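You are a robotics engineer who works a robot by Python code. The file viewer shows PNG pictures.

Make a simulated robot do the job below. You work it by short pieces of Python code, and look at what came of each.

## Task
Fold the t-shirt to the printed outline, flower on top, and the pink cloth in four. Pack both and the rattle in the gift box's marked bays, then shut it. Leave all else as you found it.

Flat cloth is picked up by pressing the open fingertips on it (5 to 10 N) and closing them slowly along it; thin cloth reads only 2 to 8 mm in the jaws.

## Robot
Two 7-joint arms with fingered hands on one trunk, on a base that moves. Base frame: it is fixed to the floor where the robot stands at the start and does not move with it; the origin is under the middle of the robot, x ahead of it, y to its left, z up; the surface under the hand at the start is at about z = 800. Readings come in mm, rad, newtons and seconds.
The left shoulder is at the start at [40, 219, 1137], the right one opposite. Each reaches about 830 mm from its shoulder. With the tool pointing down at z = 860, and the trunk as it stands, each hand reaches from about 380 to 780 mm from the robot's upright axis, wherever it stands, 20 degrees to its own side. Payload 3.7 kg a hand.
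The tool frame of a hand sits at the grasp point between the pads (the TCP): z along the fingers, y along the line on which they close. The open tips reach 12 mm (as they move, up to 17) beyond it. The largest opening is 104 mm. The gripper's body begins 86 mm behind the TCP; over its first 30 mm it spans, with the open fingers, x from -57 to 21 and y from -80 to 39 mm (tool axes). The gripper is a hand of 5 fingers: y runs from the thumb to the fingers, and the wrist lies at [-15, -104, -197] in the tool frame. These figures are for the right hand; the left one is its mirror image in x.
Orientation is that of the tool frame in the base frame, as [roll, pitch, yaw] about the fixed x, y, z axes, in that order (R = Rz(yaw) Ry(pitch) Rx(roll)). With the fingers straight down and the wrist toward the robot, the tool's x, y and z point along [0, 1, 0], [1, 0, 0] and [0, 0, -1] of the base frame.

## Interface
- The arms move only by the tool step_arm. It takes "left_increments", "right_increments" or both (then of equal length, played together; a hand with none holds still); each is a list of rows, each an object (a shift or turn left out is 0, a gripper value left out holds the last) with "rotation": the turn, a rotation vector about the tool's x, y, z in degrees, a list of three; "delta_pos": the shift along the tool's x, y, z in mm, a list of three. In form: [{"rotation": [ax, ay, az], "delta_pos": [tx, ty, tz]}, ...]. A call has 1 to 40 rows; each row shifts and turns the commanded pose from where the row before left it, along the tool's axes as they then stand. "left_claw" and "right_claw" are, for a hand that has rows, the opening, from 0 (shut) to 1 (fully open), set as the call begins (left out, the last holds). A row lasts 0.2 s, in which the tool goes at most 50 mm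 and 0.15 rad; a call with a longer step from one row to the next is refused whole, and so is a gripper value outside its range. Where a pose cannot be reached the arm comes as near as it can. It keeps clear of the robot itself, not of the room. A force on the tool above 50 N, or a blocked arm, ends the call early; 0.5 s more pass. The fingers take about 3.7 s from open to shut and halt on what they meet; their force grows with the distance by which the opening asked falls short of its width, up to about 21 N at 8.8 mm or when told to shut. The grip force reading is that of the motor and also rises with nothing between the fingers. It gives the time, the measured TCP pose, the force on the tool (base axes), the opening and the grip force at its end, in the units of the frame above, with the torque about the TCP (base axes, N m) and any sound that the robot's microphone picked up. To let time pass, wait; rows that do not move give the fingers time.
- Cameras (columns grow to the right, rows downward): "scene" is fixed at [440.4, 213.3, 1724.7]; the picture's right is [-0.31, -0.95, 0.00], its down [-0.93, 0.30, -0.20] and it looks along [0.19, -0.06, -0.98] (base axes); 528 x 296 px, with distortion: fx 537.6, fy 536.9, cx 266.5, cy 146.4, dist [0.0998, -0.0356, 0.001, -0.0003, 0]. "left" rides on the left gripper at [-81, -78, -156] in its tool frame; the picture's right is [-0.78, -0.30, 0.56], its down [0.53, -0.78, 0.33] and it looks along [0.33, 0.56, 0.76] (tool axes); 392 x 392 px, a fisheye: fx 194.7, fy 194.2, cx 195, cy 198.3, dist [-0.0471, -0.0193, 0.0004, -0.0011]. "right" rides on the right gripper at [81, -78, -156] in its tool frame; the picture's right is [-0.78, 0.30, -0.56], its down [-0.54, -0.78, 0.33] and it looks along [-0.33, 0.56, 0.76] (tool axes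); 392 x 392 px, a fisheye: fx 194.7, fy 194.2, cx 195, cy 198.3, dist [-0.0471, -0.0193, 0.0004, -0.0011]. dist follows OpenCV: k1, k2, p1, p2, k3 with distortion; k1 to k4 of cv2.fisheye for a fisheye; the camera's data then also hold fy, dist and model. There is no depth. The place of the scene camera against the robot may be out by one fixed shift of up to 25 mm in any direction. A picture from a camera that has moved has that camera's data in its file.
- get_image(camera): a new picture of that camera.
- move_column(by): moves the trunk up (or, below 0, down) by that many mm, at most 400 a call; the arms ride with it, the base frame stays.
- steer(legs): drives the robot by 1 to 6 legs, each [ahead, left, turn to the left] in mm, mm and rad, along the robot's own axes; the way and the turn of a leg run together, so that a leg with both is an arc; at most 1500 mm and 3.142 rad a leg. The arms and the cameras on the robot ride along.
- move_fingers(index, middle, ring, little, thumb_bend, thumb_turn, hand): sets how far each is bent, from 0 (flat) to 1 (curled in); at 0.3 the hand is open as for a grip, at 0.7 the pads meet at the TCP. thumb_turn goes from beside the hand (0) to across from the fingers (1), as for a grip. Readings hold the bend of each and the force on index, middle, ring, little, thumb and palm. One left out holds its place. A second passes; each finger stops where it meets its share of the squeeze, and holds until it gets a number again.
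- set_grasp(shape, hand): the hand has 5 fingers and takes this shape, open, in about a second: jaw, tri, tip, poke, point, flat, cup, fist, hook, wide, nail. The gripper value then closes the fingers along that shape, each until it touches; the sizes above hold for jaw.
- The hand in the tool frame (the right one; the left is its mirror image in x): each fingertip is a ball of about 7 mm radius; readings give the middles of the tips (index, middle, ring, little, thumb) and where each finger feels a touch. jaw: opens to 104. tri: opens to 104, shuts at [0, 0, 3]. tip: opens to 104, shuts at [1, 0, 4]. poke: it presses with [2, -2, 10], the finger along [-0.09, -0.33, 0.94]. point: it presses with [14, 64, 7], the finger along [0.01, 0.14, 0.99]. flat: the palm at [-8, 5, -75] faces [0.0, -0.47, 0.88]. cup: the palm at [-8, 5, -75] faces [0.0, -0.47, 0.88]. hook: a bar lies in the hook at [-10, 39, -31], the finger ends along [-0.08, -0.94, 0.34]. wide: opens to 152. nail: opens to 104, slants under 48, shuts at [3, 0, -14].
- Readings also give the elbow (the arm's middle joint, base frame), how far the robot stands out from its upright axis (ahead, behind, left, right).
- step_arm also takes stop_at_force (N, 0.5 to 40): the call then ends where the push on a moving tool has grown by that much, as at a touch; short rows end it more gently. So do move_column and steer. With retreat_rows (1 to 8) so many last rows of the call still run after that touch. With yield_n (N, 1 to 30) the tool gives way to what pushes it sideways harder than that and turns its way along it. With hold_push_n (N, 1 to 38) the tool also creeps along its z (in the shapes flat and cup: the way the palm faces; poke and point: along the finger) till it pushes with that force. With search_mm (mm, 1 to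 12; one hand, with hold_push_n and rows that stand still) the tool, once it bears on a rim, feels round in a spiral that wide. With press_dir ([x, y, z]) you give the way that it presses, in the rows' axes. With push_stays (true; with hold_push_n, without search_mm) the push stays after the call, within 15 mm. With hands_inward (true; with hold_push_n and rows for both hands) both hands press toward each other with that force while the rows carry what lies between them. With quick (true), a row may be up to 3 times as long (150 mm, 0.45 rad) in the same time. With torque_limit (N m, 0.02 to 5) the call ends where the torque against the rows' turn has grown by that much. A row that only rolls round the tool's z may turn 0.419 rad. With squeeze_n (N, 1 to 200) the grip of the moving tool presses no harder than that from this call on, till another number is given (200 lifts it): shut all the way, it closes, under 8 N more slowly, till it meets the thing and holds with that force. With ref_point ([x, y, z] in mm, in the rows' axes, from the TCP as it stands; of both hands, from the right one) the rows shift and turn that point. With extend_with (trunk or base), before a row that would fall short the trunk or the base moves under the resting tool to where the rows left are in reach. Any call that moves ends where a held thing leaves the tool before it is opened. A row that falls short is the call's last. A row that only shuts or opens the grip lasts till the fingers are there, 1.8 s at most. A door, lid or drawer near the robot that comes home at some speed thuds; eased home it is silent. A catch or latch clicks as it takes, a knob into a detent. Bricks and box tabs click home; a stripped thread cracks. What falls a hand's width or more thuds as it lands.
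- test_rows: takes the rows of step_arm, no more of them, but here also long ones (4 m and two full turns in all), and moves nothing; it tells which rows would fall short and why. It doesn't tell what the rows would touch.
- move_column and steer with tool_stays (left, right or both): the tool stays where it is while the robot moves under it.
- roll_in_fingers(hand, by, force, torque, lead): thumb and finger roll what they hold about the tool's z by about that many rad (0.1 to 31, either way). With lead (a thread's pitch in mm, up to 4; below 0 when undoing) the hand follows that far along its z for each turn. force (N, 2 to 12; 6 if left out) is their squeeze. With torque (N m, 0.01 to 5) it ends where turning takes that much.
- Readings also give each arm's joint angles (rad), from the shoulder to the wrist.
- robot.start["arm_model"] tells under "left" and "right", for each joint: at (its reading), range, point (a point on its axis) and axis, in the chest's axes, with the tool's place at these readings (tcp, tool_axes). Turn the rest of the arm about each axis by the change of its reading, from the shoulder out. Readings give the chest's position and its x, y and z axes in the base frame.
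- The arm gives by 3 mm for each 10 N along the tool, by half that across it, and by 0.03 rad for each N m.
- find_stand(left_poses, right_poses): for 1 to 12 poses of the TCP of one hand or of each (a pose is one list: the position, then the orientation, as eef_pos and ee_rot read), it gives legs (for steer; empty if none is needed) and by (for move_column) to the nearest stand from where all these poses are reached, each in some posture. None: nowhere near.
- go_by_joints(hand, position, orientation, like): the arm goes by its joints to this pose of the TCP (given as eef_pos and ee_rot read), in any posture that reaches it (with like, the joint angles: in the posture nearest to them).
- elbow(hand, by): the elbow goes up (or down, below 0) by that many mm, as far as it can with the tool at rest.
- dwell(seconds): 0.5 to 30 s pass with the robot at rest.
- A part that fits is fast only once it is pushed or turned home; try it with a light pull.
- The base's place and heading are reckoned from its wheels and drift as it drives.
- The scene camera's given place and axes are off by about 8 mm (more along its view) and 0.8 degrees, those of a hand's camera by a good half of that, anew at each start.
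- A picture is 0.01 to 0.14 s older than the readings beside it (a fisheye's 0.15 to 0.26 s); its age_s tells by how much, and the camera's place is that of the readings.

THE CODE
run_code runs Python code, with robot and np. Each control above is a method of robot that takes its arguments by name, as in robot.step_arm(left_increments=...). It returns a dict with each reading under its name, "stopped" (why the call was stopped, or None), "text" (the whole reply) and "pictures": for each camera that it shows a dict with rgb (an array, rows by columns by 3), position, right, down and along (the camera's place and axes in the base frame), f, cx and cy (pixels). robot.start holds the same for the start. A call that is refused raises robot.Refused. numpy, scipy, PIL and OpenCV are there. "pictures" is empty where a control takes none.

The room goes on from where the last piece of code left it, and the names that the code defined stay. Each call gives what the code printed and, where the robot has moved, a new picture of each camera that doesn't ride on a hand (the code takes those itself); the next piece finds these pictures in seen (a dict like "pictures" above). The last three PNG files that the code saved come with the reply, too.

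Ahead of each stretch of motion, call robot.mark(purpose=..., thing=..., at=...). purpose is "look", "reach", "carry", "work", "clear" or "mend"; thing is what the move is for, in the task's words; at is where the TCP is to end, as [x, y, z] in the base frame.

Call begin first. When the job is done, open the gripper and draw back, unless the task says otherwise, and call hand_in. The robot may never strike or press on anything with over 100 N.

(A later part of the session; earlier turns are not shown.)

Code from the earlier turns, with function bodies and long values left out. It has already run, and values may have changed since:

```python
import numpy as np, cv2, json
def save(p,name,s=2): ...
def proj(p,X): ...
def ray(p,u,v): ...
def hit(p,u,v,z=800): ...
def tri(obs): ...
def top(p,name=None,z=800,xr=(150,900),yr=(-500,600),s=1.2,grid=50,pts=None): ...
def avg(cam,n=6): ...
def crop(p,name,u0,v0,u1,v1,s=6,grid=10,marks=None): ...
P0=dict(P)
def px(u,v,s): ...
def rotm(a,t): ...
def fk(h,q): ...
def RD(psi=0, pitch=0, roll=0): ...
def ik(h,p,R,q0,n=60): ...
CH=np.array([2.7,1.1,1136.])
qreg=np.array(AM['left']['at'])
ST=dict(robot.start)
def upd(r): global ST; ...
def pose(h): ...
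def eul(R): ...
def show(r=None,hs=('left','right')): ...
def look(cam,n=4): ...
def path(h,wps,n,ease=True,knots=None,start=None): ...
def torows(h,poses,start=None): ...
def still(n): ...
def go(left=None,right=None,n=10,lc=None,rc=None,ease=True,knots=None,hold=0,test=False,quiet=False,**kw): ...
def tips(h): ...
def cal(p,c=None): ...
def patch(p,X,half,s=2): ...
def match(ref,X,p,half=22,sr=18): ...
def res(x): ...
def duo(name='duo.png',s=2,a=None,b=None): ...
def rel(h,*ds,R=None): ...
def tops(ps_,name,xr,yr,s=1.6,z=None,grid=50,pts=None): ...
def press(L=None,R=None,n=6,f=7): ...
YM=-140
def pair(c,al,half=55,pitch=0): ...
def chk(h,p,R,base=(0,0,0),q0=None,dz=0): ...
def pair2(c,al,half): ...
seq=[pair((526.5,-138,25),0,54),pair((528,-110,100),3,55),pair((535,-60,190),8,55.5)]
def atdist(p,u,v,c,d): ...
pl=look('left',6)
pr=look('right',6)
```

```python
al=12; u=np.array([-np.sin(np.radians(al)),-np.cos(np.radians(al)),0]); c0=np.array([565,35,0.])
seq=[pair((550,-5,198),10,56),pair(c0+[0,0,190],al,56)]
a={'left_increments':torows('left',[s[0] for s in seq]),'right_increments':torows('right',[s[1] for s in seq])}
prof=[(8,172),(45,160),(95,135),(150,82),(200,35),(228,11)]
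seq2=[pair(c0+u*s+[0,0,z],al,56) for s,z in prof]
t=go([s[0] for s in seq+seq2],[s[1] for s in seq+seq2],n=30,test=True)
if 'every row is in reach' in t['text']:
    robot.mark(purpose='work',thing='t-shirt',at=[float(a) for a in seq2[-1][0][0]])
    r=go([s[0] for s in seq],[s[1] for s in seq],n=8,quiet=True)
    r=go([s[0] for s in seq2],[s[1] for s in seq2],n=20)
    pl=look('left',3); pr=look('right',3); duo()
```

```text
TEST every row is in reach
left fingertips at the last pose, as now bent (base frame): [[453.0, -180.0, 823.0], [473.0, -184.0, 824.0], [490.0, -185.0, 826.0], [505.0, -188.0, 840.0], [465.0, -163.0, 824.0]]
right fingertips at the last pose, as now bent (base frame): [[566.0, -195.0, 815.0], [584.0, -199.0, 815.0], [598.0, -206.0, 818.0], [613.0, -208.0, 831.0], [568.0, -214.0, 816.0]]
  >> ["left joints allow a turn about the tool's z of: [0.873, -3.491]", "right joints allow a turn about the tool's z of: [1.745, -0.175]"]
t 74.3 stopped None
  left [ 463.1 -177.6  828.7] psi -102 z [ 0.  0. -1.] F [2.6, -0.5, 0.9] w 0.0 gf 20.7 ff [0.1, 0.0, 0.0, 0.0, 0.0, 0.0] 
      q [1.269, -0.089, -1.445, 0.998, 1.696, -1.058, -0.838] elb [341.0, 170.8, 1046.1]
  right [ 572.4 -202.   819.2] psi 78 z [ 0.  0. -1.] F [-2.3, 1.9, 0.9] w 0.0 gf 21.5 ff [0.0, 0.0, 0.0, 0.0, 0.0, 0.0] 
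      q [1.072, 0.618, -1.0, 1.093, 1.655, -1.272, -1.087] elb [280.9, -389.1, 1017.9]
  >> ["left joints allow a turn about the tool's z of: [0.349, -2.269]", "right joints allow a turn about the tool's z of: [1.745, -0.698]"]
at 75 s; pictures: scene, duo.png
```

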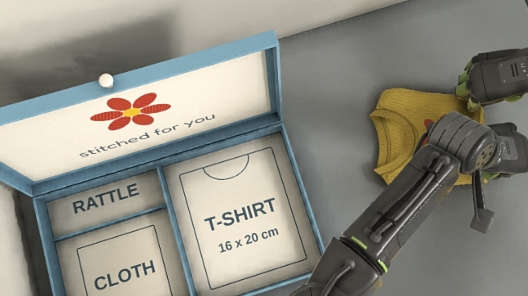

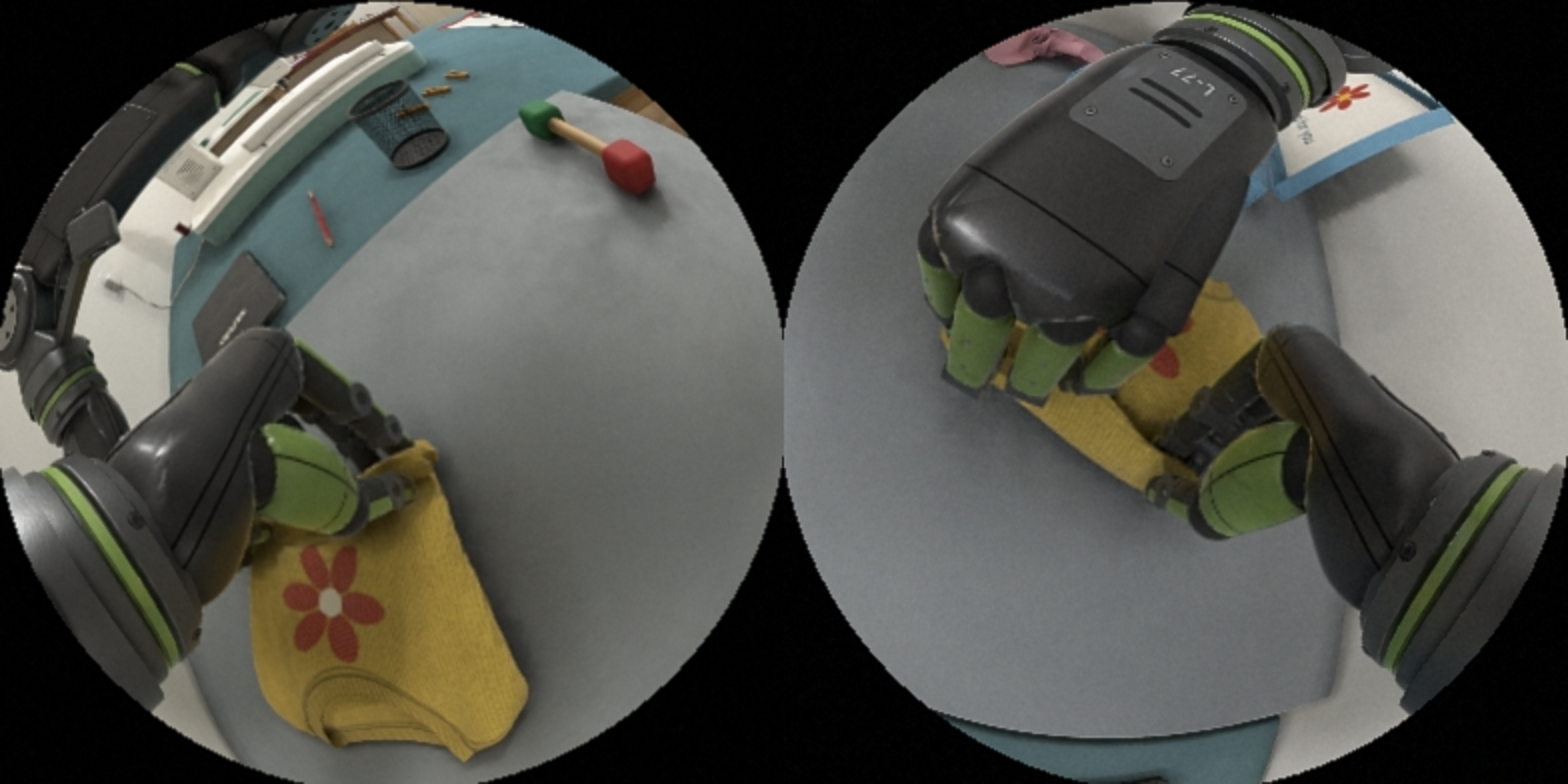

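```python
robot.mark(purpose='clear',thing='t-shirt',at=[455,-185,900])
D=[u*3+[0,0,3],u*12+[0,0,9],u*16+[0,0,20]]
r=go(rel('left',*D),rel('right',*D),n=6,lc=0.46,rc=0.46,ease=False,knots=[0,1,4,6],quiet=True)
robot.mark(purpose='reach',thing='pink cloth',at=[400,100,960])
Lw=[((455,-185,885),RD(-98)),((430,-80,950),RD(-65)),((405,90,985),RD(-30))]
Rw=[((568,-220,876),RD(76)),((530,-225,940),RD(60)),((470,-215,975),RD(40))]
r=go(Lw,Rw,n=14)
pl=look('left',4); pr=look('right',4); ps=look('scene'); duo(); tops([pl,pr],'a.png',(380,700),(-300,100),z=812,s=2); tops([ps],'b.png',(380,700),(-300,100),z=812,s=2.5)
```

```text
>> ["left joints allow a turn about the tool's z of: [0.349, -2.094]", "right joints allow a turn about the tool's z of: [1.745, -0.698]"]
t 80.0 stopped None
  left [403.8  90.7 985.8] psi -30 z [ 0.  0. -1.] F [0.2, 0.1, 0.1] w 47.3 gf 0.1 ff [0.0, 0.0, 0.1, 0.0, 0.0, 0.0] 
      q [1.744, 0.848, -1.573, 2.29, 1.199, -1.218, 1.014] elb [262.1, 444.1, 1174.9]
  right [ 469.4 -214.3  975.2] psi 40 z [-0.  0. -1.] F [0.0, 0.1, 0.0] w 47.3 gf 0.1 ff [0.1, 0.1, 0.0, 0.1, 0.0, 0.1] 
      q [1.169, 1.065, -0.942, 1.984, 1.412, -1.255, 0.147] elb [199.0, -488.9, 1081.0]
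  >> ["left joints allow a turn about the tool's z of: [3.84, -2.618]", "right joints allow a turn about the tool's z of: [2.793, -2.967]"]
at 80 s; pictures: scene, duo.png, a.png, b.png
```

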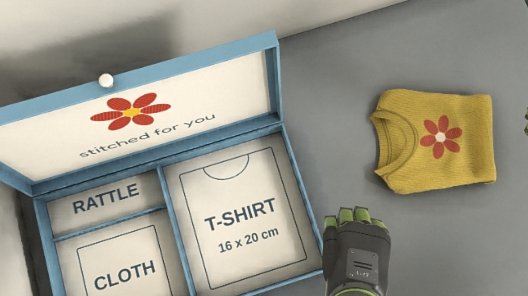

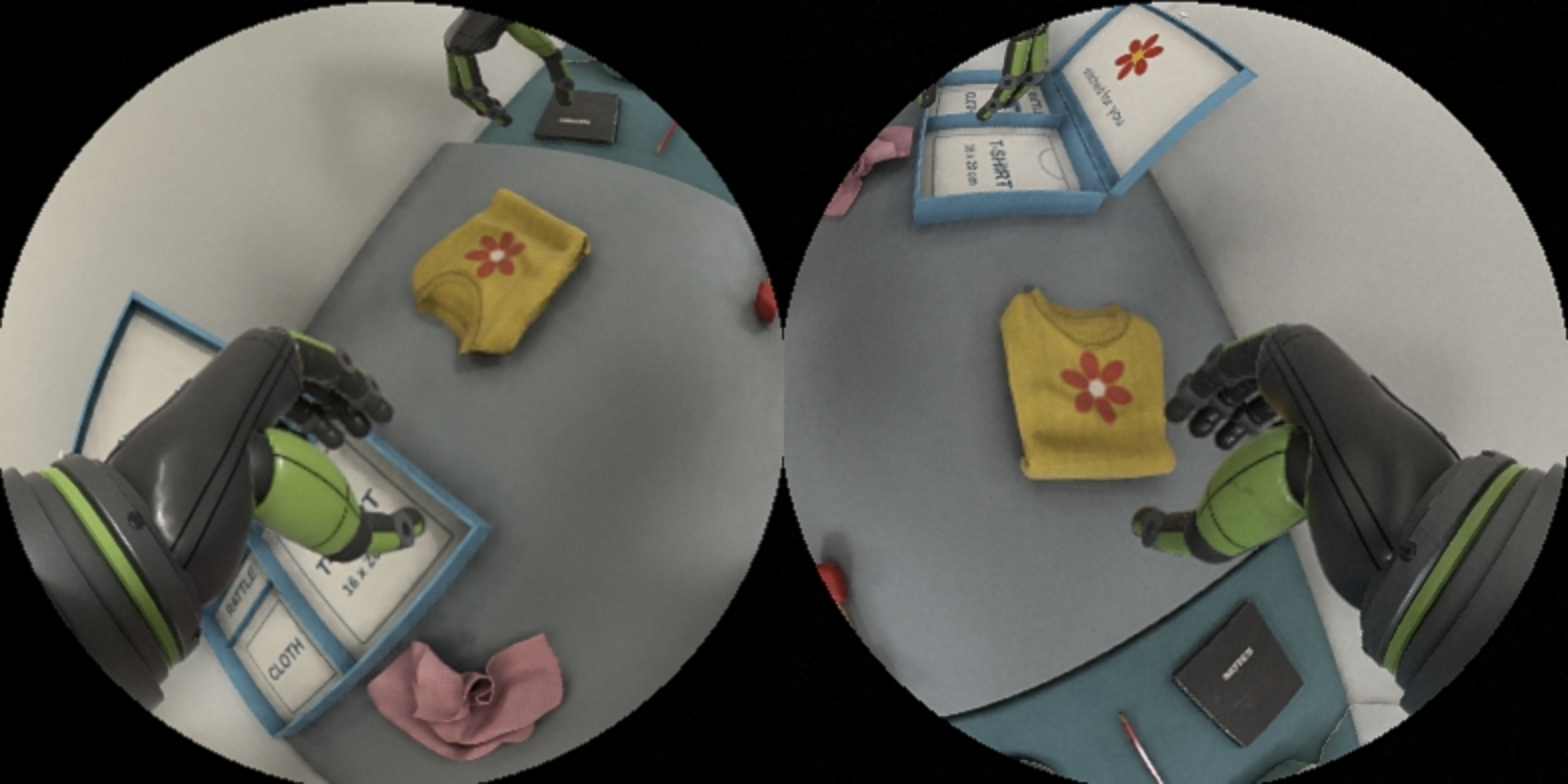

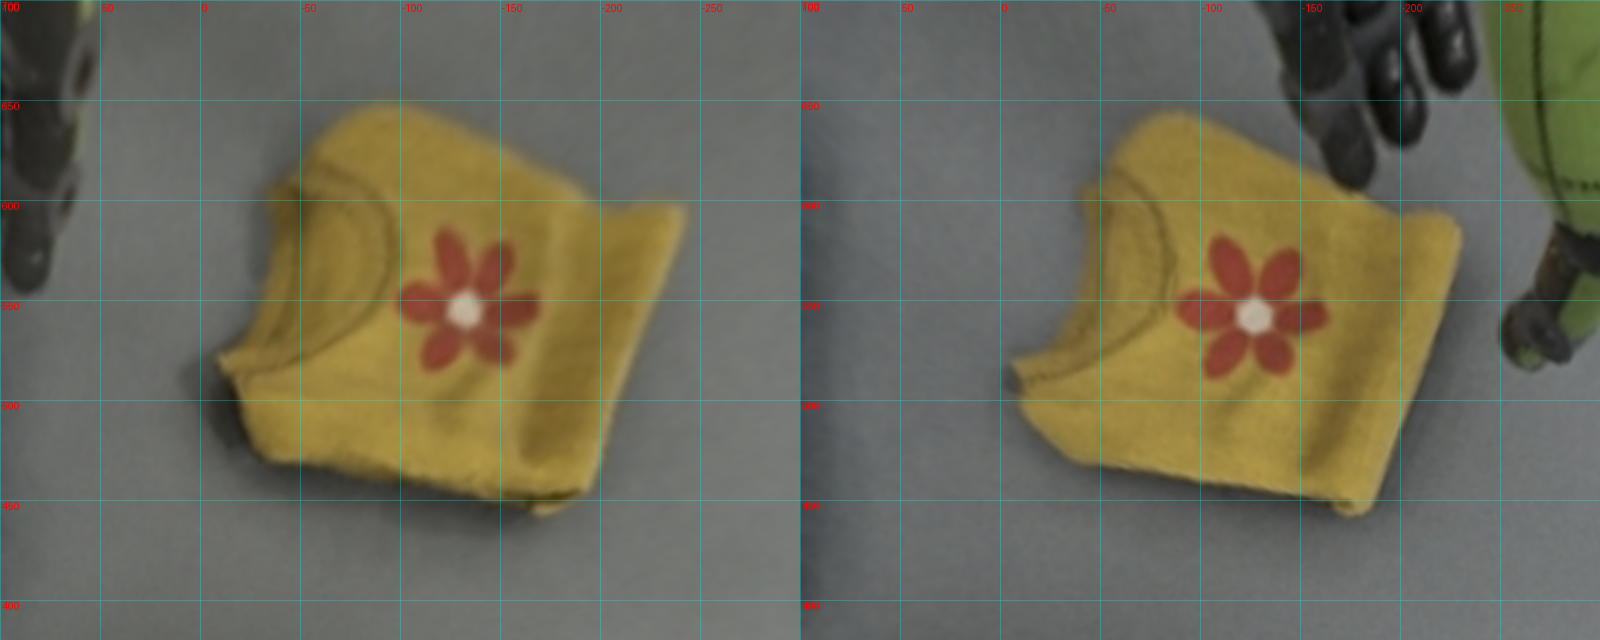

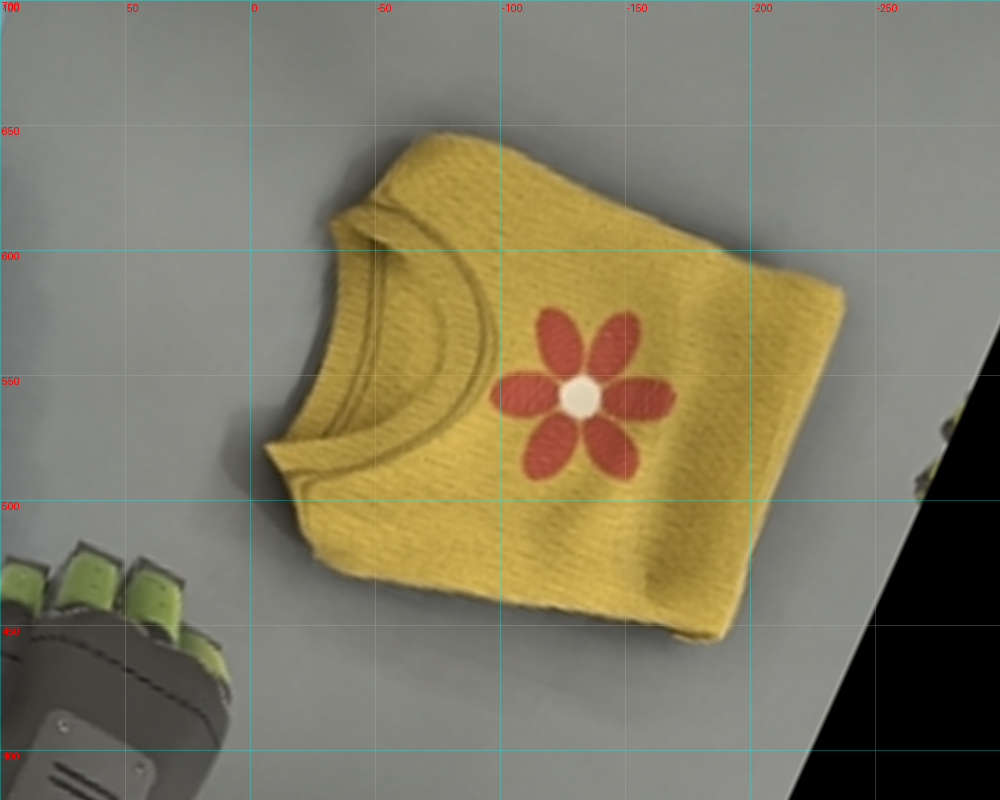

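```python
print('flower',tri([(cal(pl),*px(497,256,2)),(cal(pr),*px(1096-784,388,2)),(cal(ps),440.5,137)]))
pl=look('left',10); PC1=pl
crop(pl,'a.png',175,305,295,390,s=11,grid=10)
tops([pl,P0['right']],'b.png',(170,420),(130,400),z=803,s=3)
```

```text
flower (array([ 539.51316914, -128.94359441,  817.40539648]), [array([ 0.3, -0.3]), array([0.6, 0. ]), array([-0.7,  0.6])])
at 80 s; pictures: a.png, b.png
```

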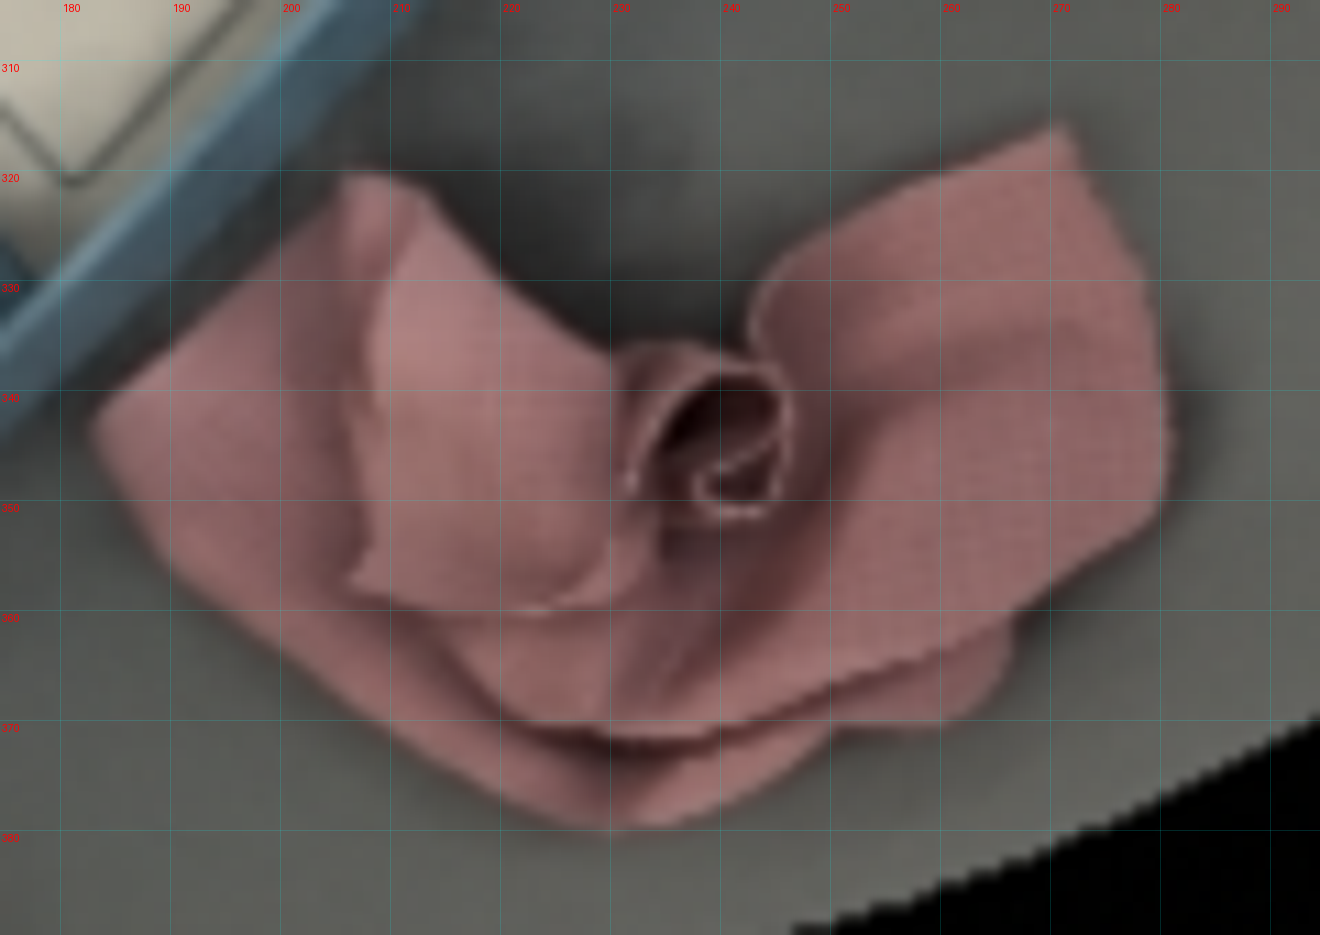

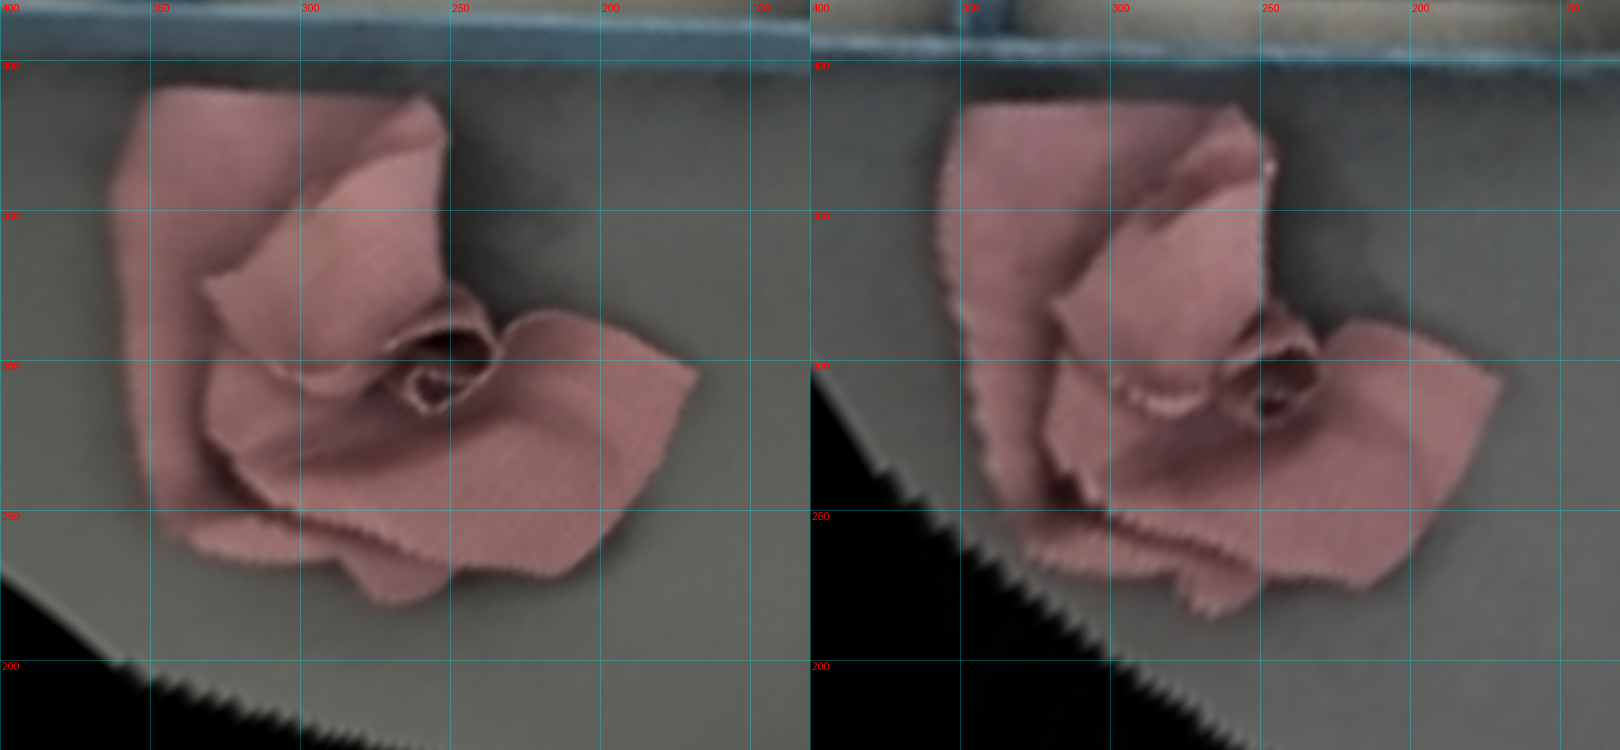

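```python
robot.mark(purpose='reach',thing='pink cloth',at=[204,90,986])
r=upd(robot.steer(legs=[[-200,0,0]])); show(r); print(r['robot x, y, heading'],r['stands out'])
pl=look('left',6); pr=look('right',6); duo(); tops([pl,pr],'a.png',(100,700),(-380,420),z=800,s=1)
```

```text
t 82.2 stopped None
  left [208.2  91.9 986.2] psi -30 z [ 0.  0. -1.] F [-0.3, 0.3, 0.5] w 47.3 gf 0.1 ff [0.0, 0.1, 0.0, 0.0, 0.1, 0.1] 
      q [1.744, 0.846, -1.573, 2.288, 1.201, -1.218, 1.012] elb [64.9, 444.0, 1175.0]
  right [ 274.6 -213.3  975.7] psi 40 z [-0.  0. -1.] F [0.0, 0.1, 0.0] w 47.3 gf 0.0 ff [0.1, 0.0, 0.0, 0.0, 0.0, 0.0] 
      q [1.171, 1.063, -0.942, 1.986, 1.403, -1.257, 0.159] elb [5.0, -488.0, 1081.6]
[-196.1, -0.4, 0.005] [540.0, 360.0, 510.0, 570.0]
at 82 s; pictures: scene, duo.png, a.png
```

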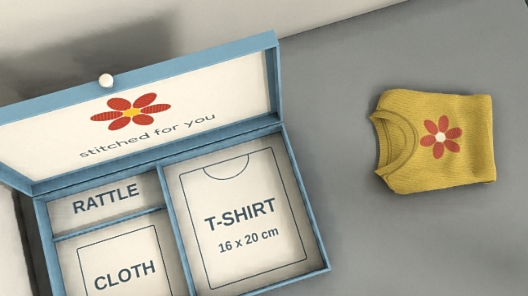

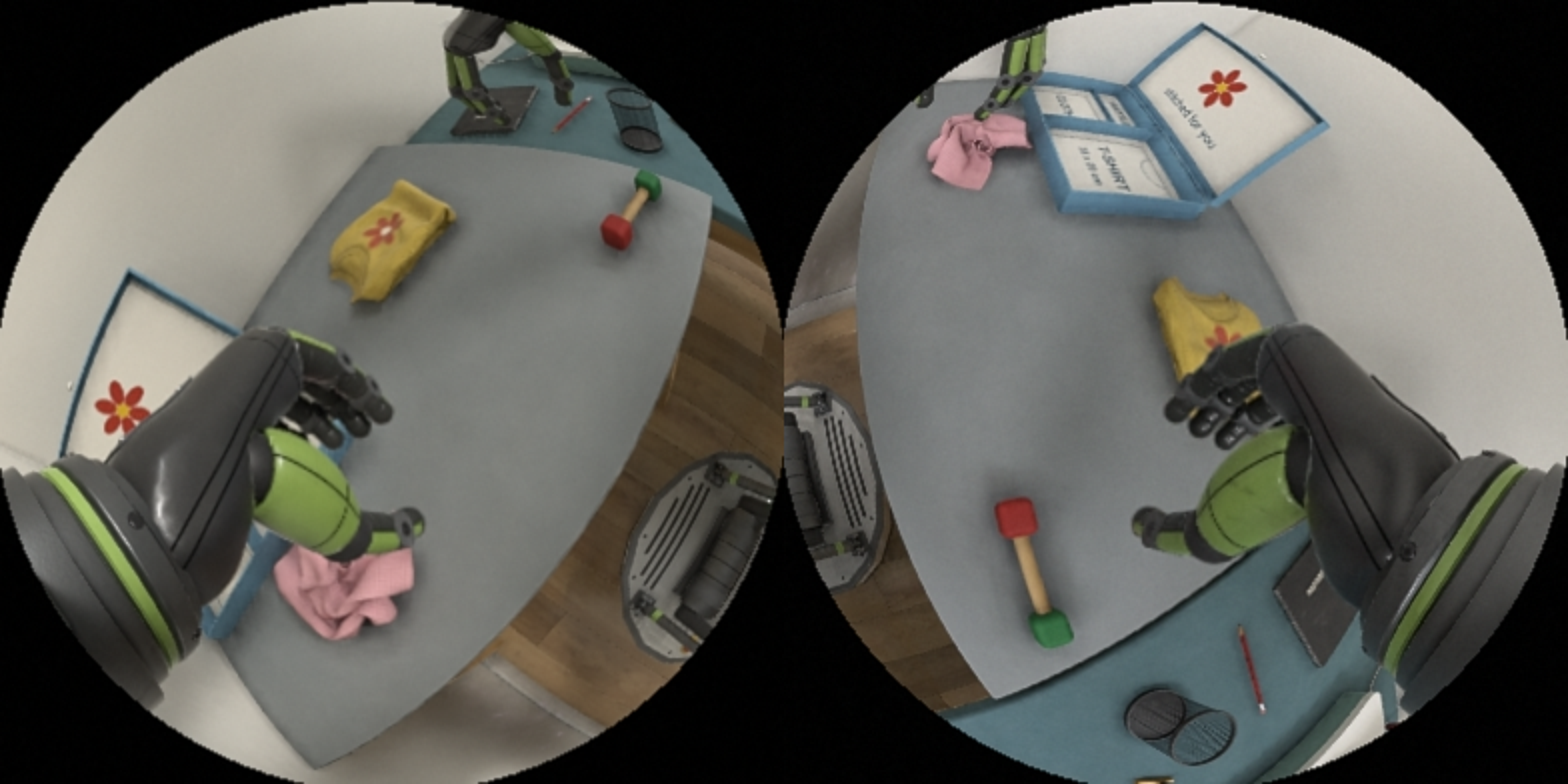

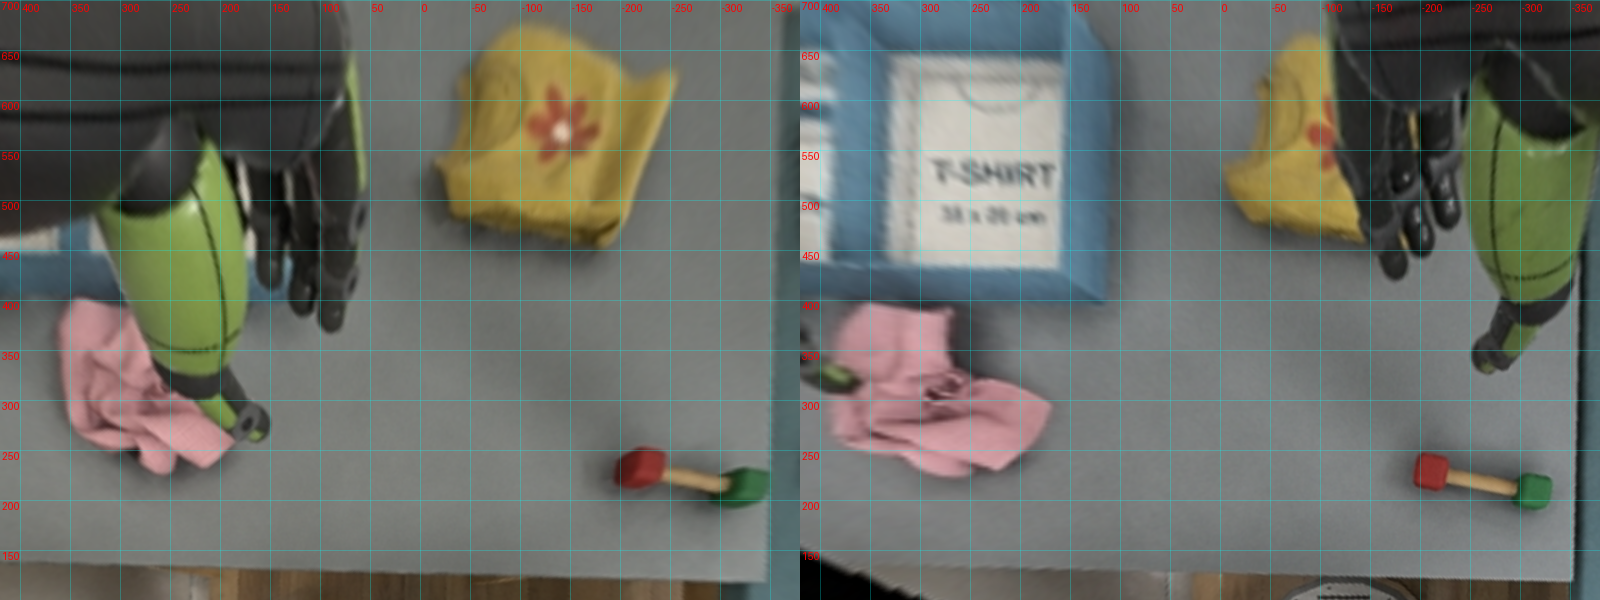

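```python
BASE=(-196.1,-0.4,0.005)
print(chk('left',(350,335,905),RD(0),BASE,ST['left_joint angles']))
robot.mark(purpose='reach',thing='pink cloth',at=[350,335,905])
Lw=[((290,200,965),RD(-15)),((350,330,905),RD(0))]
Rw=[((270,-100,965),RD(40)),((262,20,940),RD(40))]
r=go(Lw,Rw,n=12)
pl=look('left',10); pr=look('right',10); PC2=pl; PC3=pr; duo(); tops([pl,pr],'a.png',(170,420),(130,400),z=803,s=3)
```

```text
err0/0 mg0.78 q[ 1.35  1.13 -1.39  1.74  1.07 -1.04  0.71] elb[  -8.  498. 1107.]
t 85.8 stopped None
  left [350.1 329.2 904.6] psi 0 z [ 0.  0. -1.] F [0.0, 0.3, 0.1] w 47.3 gf 0.1 ff [0.1, 0.1, 0.0, 0.0, 0.0, 0.1] 
      q [1.546, 1.134, -1.646, 1.766, 1.094, -0.977, 0.789] elb [-3.9, 499.0, 1132.1]
  right [262.2  20.2 939.8] psi 40 z [ 0. -0. -1.] F [-0.2, 0.2, -0.1] w 47.3 gf 0.1 ff [0.0, 0.1, 0.0, 0.0, 0.0, 0.0] 
      q [1.236, 0.422, -1.18, 1.939, 0.941, -1.405, 0.688] elb [128.0, -331.9, 1046.1]
  >> ["left joints allow a turn about the tool's z of: [2.269, -2.793]", "right joints allow a turn about the tool's z of: [2.793, -3.316]"]
at 86 s; pictures: scene, duo.png, a.png
```

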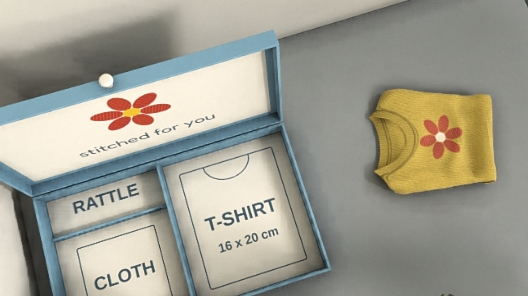

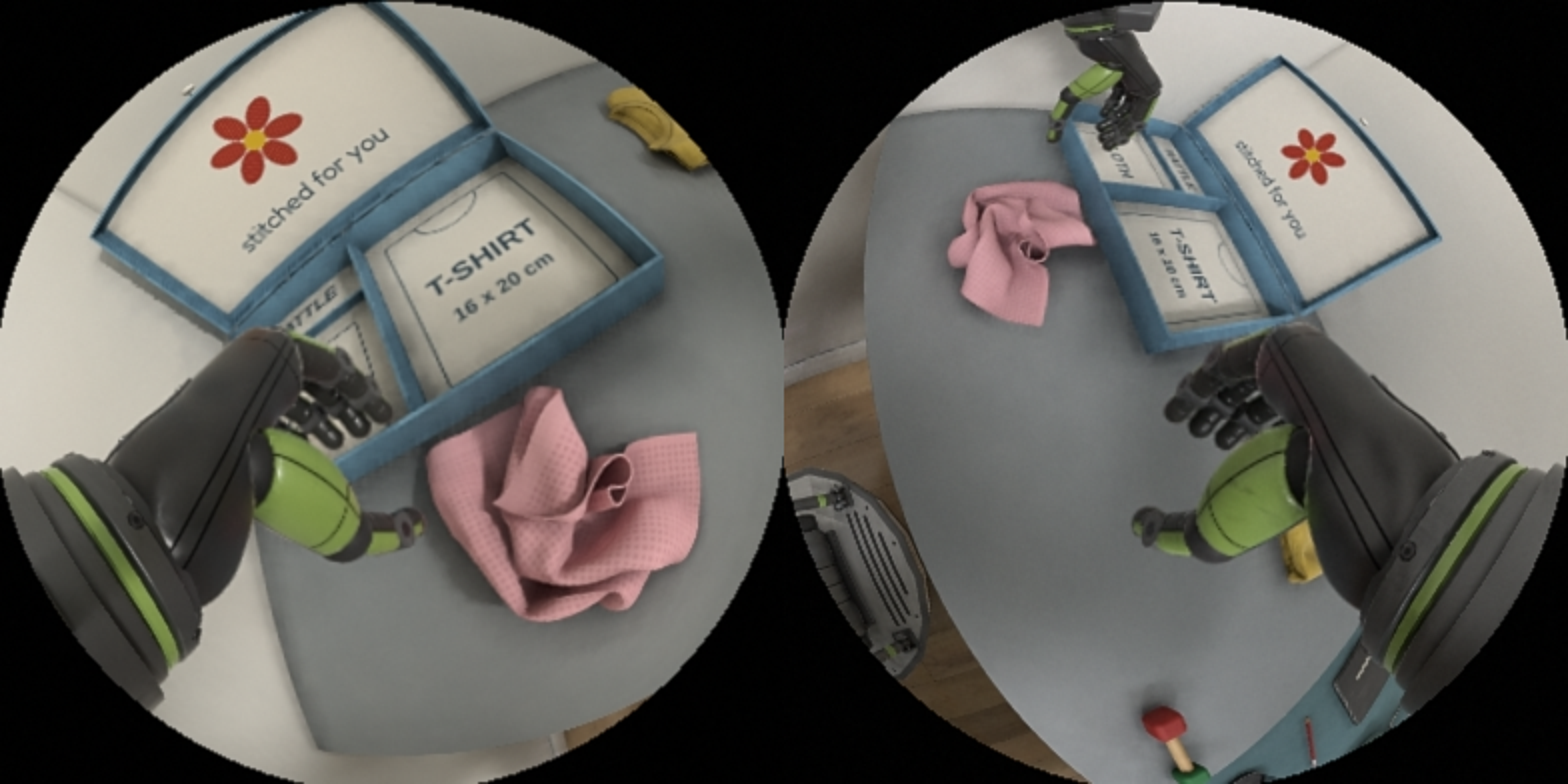

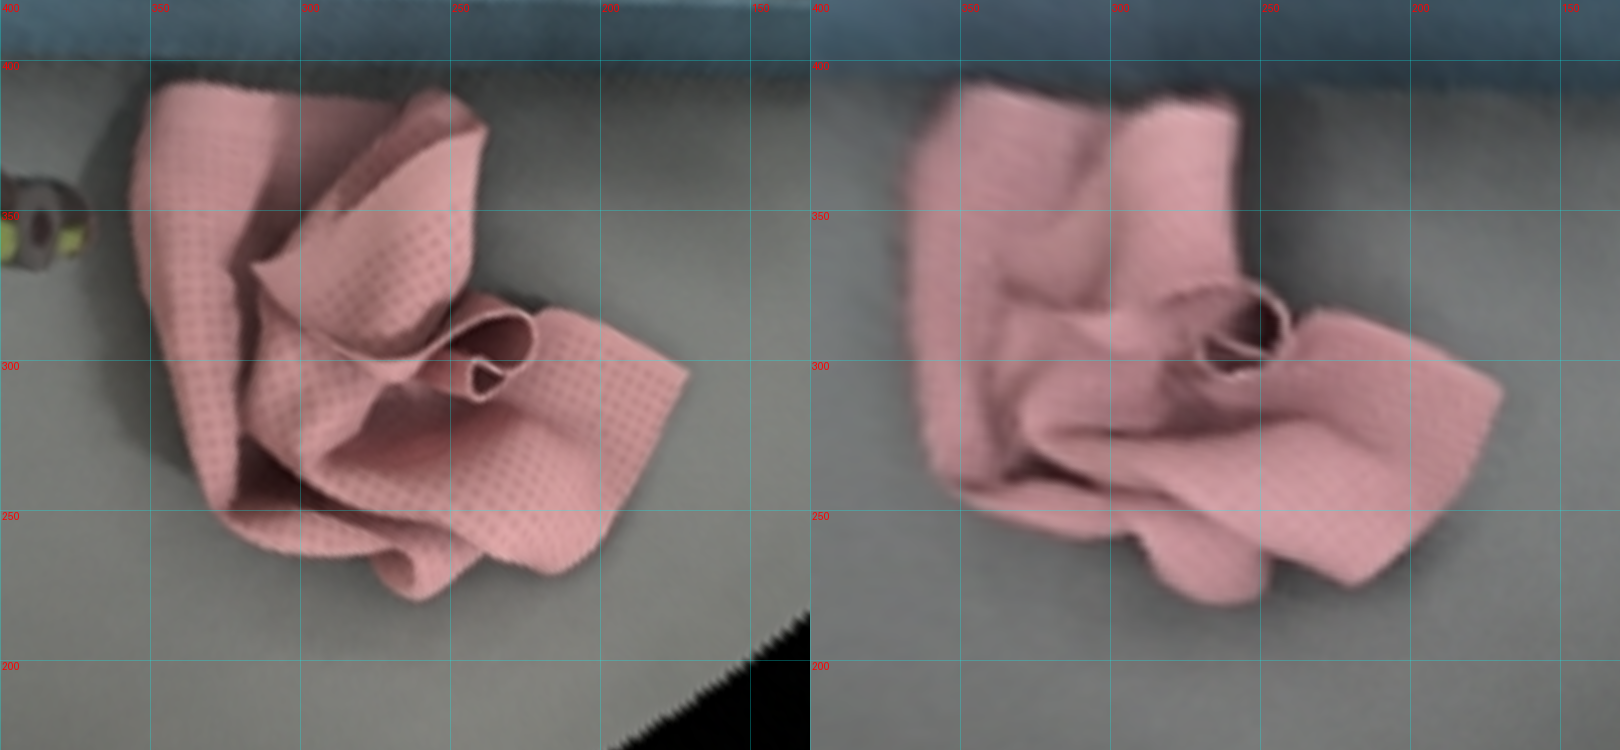

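```python
crop(pl,'a.png',205,185,360,320,s=9,grid=10)
crop(pr,'b.png',70,80,170,170,s=11,grid=10)
print('table left edge',[hit(cal(pl),*px(u,v,2),z=799).round(0) for u,v in[(265,575),(290,680),(318,749)]],'front',[hit(cal(pl),*px(u,v,2),z=799).round(0) for u,v in[(500,745),(640,700)]])
print(ST['stands out'])
```

```text
table left edge [array([359., 566., 799.]), array([238., 574., 799.]), array([145., 575., 799.])] front [array([140., 379., 799.]), array([136., 270., 799.])]
[610.0, 360.0, 570.0, 400.0]
at 86 s; pictures: a.png, b.png
```

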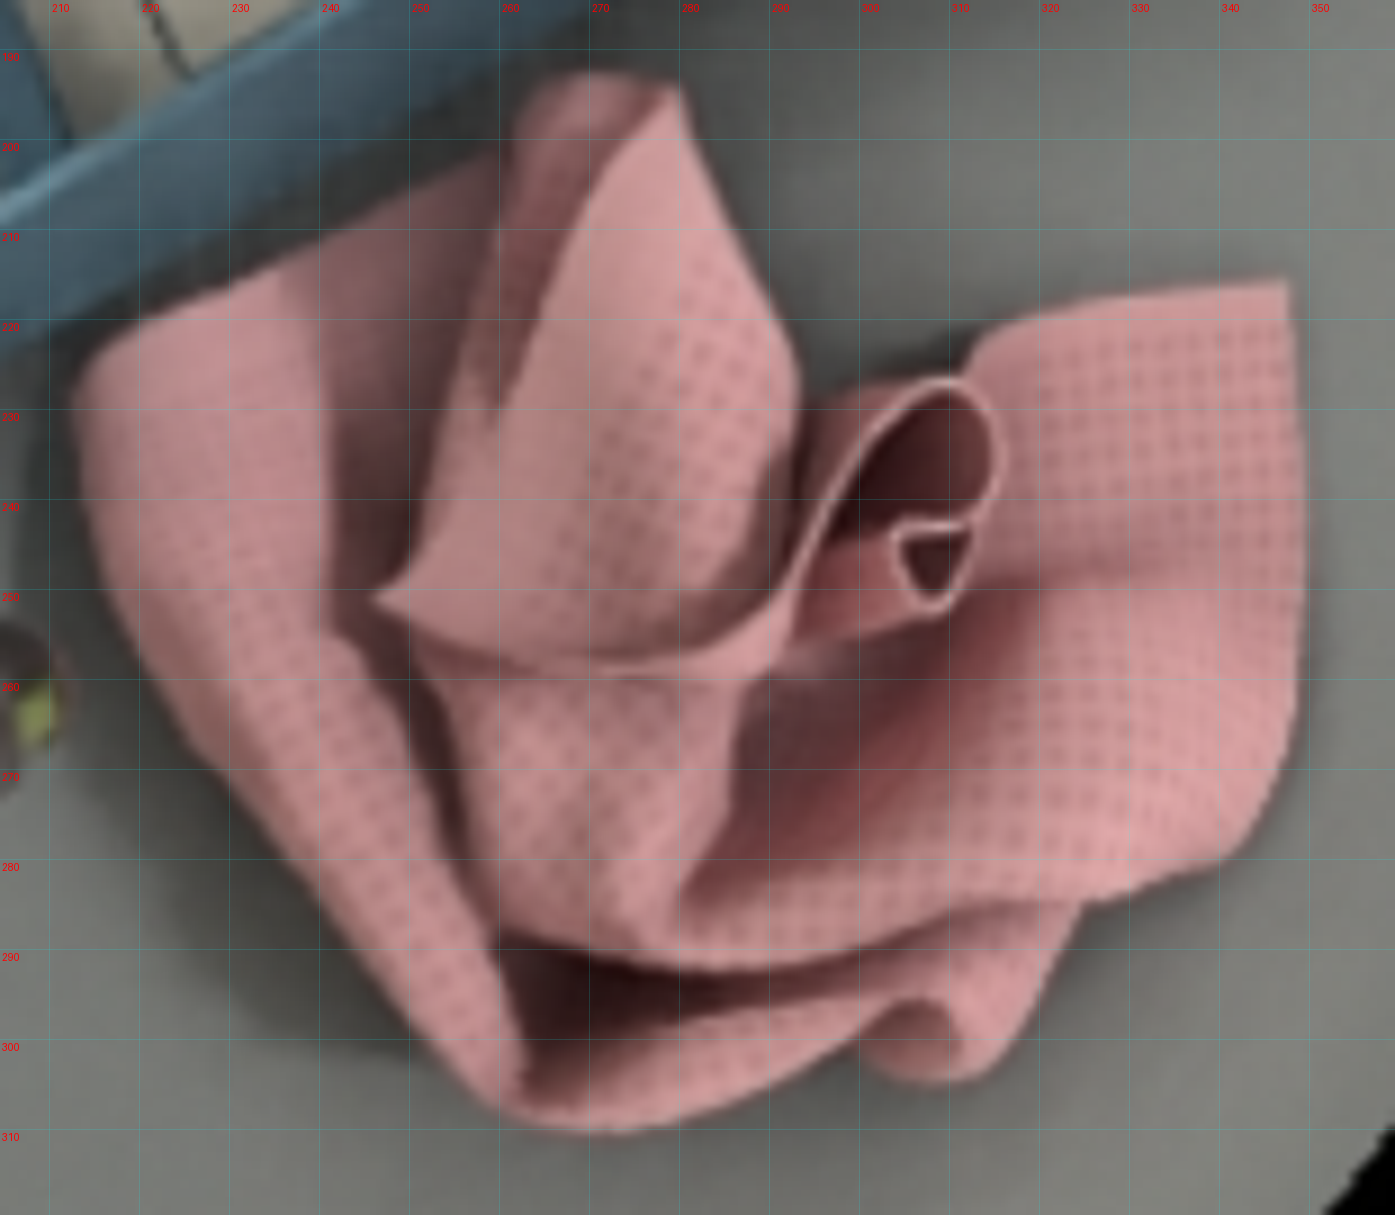

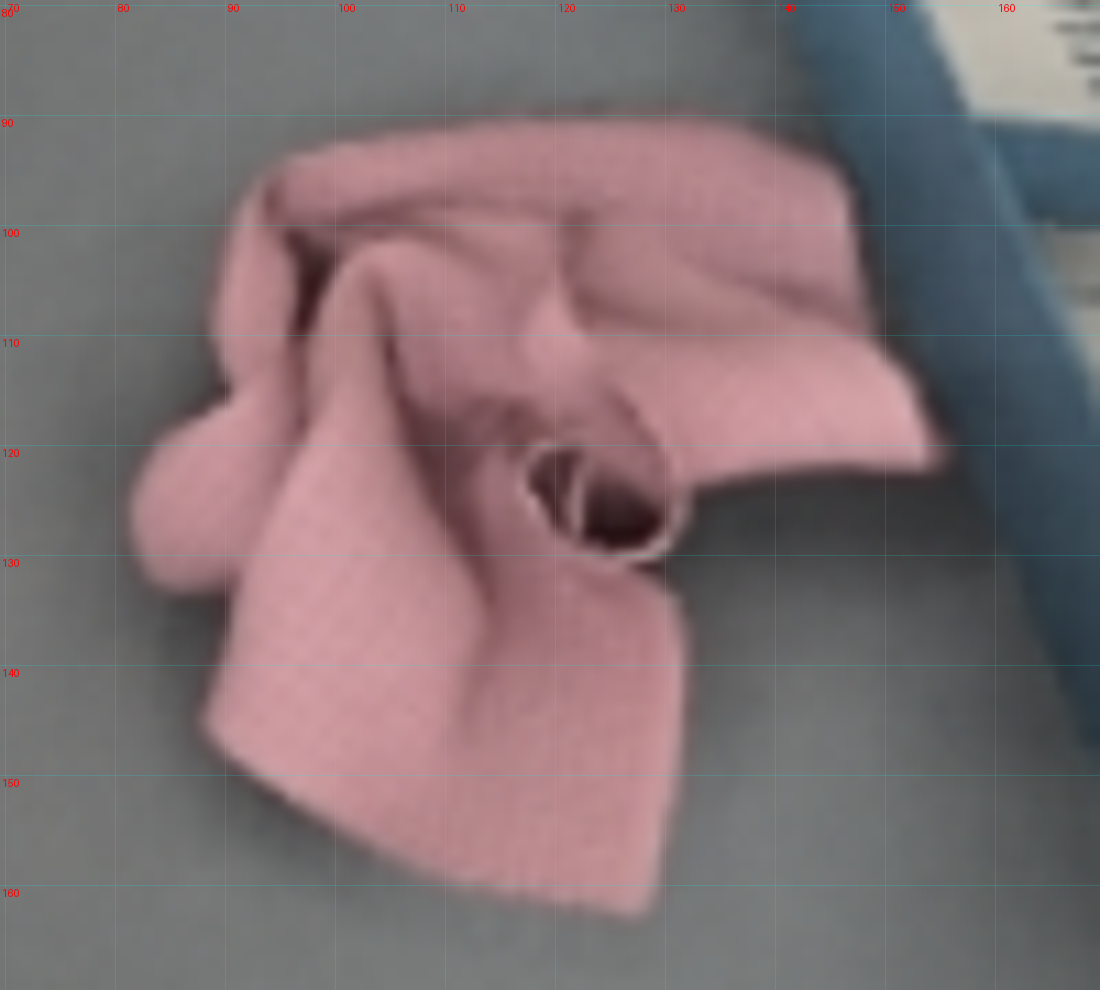

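```python
A,B,C=cal(PC1),cal(PC2),cal(PC3)
for n,o in {'B':[(A,271,315.5),(B,348,215.5),(C,128,162.5)],'C':[(A,206.2,357.5),(B,246,251),(C,121.5,98.5)],'C2':[(A,206.2,357.5),(B,246,251)],
 'far roll':[(A,213,322),(B,279.5,194.5),(C,154.5,121.5)],'loop':[(A,243,338),(B,310,227),(C,129.5,129)],'small':[(A,241,351),(B,308,252.5),(C,117.5,123)],
 'nearR':[(A,280,351),(B,340,280),(C,88,145)],'nearL':[(A,230,380),(B,262,307),(C,94.5,95)],'apex':[(B,278,288),(C,103,102.5)],'edge mid':[(A,223,360),(B,277,258.5),(C,120,107)]}.items():
    X,e=tri(o); print(n,X.round(0),e)
# plane sweep between the two left views + right
def sweep(views,xr,yr,zs,s=2):
    cost=[]
    for z in zs:
        ims=[]
        for v in views:
            g=top(v,None,z=z,xr=xr,yr=yr,s=s).astype(np.float32).mean(2)
            g=g-cv2.GaussianBlur(g,(0,0),10); g/=np.sqrt(cv2.GaussianBlur(g*g,(0,0),10))+2; ims.append(g)
        c=sum((a-b)**2 for i,a in enumerate(ims) for b in ims[i+1:]); cost.append(cv2.GaussianBlur(c,(0,0),9))
    return np.array(zs)[np.argmin(cost,0)]
Z=sweep([A,B,cal(P0['right'])],(200,400),(150,380),list(range(796,860,2)))
for x in range(380,210,-10): print(x,' '.join('%3d'%(Z[(400-x)*2,(380-y)*2]-800) for y in range(360,160,-10)))
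print('   ',' '.join('%3d'%y for y in range(360,160,-10)))
tops([PC2,PC3],'a.png',(220,400),(190,380),z=828,s=4,grid=20)
```

```text
B [295. 169. 798.] [array([0.1, 0.8]), array([-0.2,  1.3]), array([1.6, 0.7])]
C [322. 317. 820.] [array([1.5, 0.4]), array([-1.5,  5.6]), array([4. , 0.6])]
C2 [324. 308. 833.] [array([-0.2, -0.1]), array([0.3, 0.3])]
far roll [368. 240. 825.] [array([0.1, 1. ]), array([-0.4,  0.6]), array([1. , 0.8])]
loop [307. 227. 824.] [array([-1.6,  0. ]), array([1.4, 3. ]), array([1. , 0.7])]
small [286. 244. 827.] [array([ 1.6, -0.2]), array([-1.2,  0.7]), array([ 1. , -0.6])]
nearR [227. 218. 801.] [array([-1.1,  1.2]), array([0.1, 1.3]), array([1.2, 1.7])]
nearL [249. 316. 835.] [array([-0.7,  0. ]), array([0.1, 2.5]), array([0.9, 0.8])]
apex [263. 291. 837.] [array([-0.4,  2.2]), array([1.1, 0.4])]
edge mid [297. 279. 837.] [array([ 1.3, -0.8]), array([-0.7,  1.6]), array([ 0.9, -0.9])]
380  16  12  14  20  16  12  10   8   8  10  16  18  18  18  10  10   8  10  12   4
370  32  12  12  18  22  16  24  12  18  22  24  26  22  20  22  -4   0  12  12   0
360  14  14  16  22  26  36  46  20  32  40  44  44  24  22  28  -4   0  18  -4   0
350  16  16  18  24  32  42  18  24  30  50  12  24  24  24  36  48   0   8  -4  -4
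340  14  14  14  24  36  48  24  24  26  36  40  22  22  22  26  -4   4  -2  14  12
330  16  16  16  26  36  34  26  26  30  34  12  20  20  14   8   4  10  10   8  32
320  14  18  58  24  34  36   0  36  46  32  34  44  18  18  20  10   8   6   2   6
310  50  24  58  24  32  34   8  16  30  34  36  40  42  -4  18  10  10  58   4   2
300  46  26  28  28  34  32  34  20  32  42  48  38  42  24  22  -4   8   8  58   0
290  16  24  32  30  32  32  32  40  50  58  34  32  -4  -4  -4  -4  -4   6   0  58
280  22  24  32  34  34  30  30  38  46  36  18  34  34  22   6  -4   6  -2  -4  -4
270  58  28  32  50  34  30  28  -4  -4  40  22  28  38  28   8   4   0  -2  -4  -4
260  52  58  32  38  36  28  42  56  36  38  40  42  48  54  58   4   0  -2  -4  -4
250  40  48  58  34  36  18  36  48  58  -4  -4   8  22  40  44   4   0  -2  -4  -4
240  26  36  44  54  58  48  58  44  58  58  -4  -4  -4  -4   2   2   2   0  -4  -4
230  58  24  34  44  52  58  30  40  48  58  58   6  58  32  46  58  58   0  -4  -4
220  56  58  20  30  40  48   8  16  26  44  58  58  54  28  34  44  28  46  24  18
    360 350 340 330 320 310 300 290 280 270 260 250 240 230 220 210 200 190 180 170
at 86 s; pictures: a.png
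```

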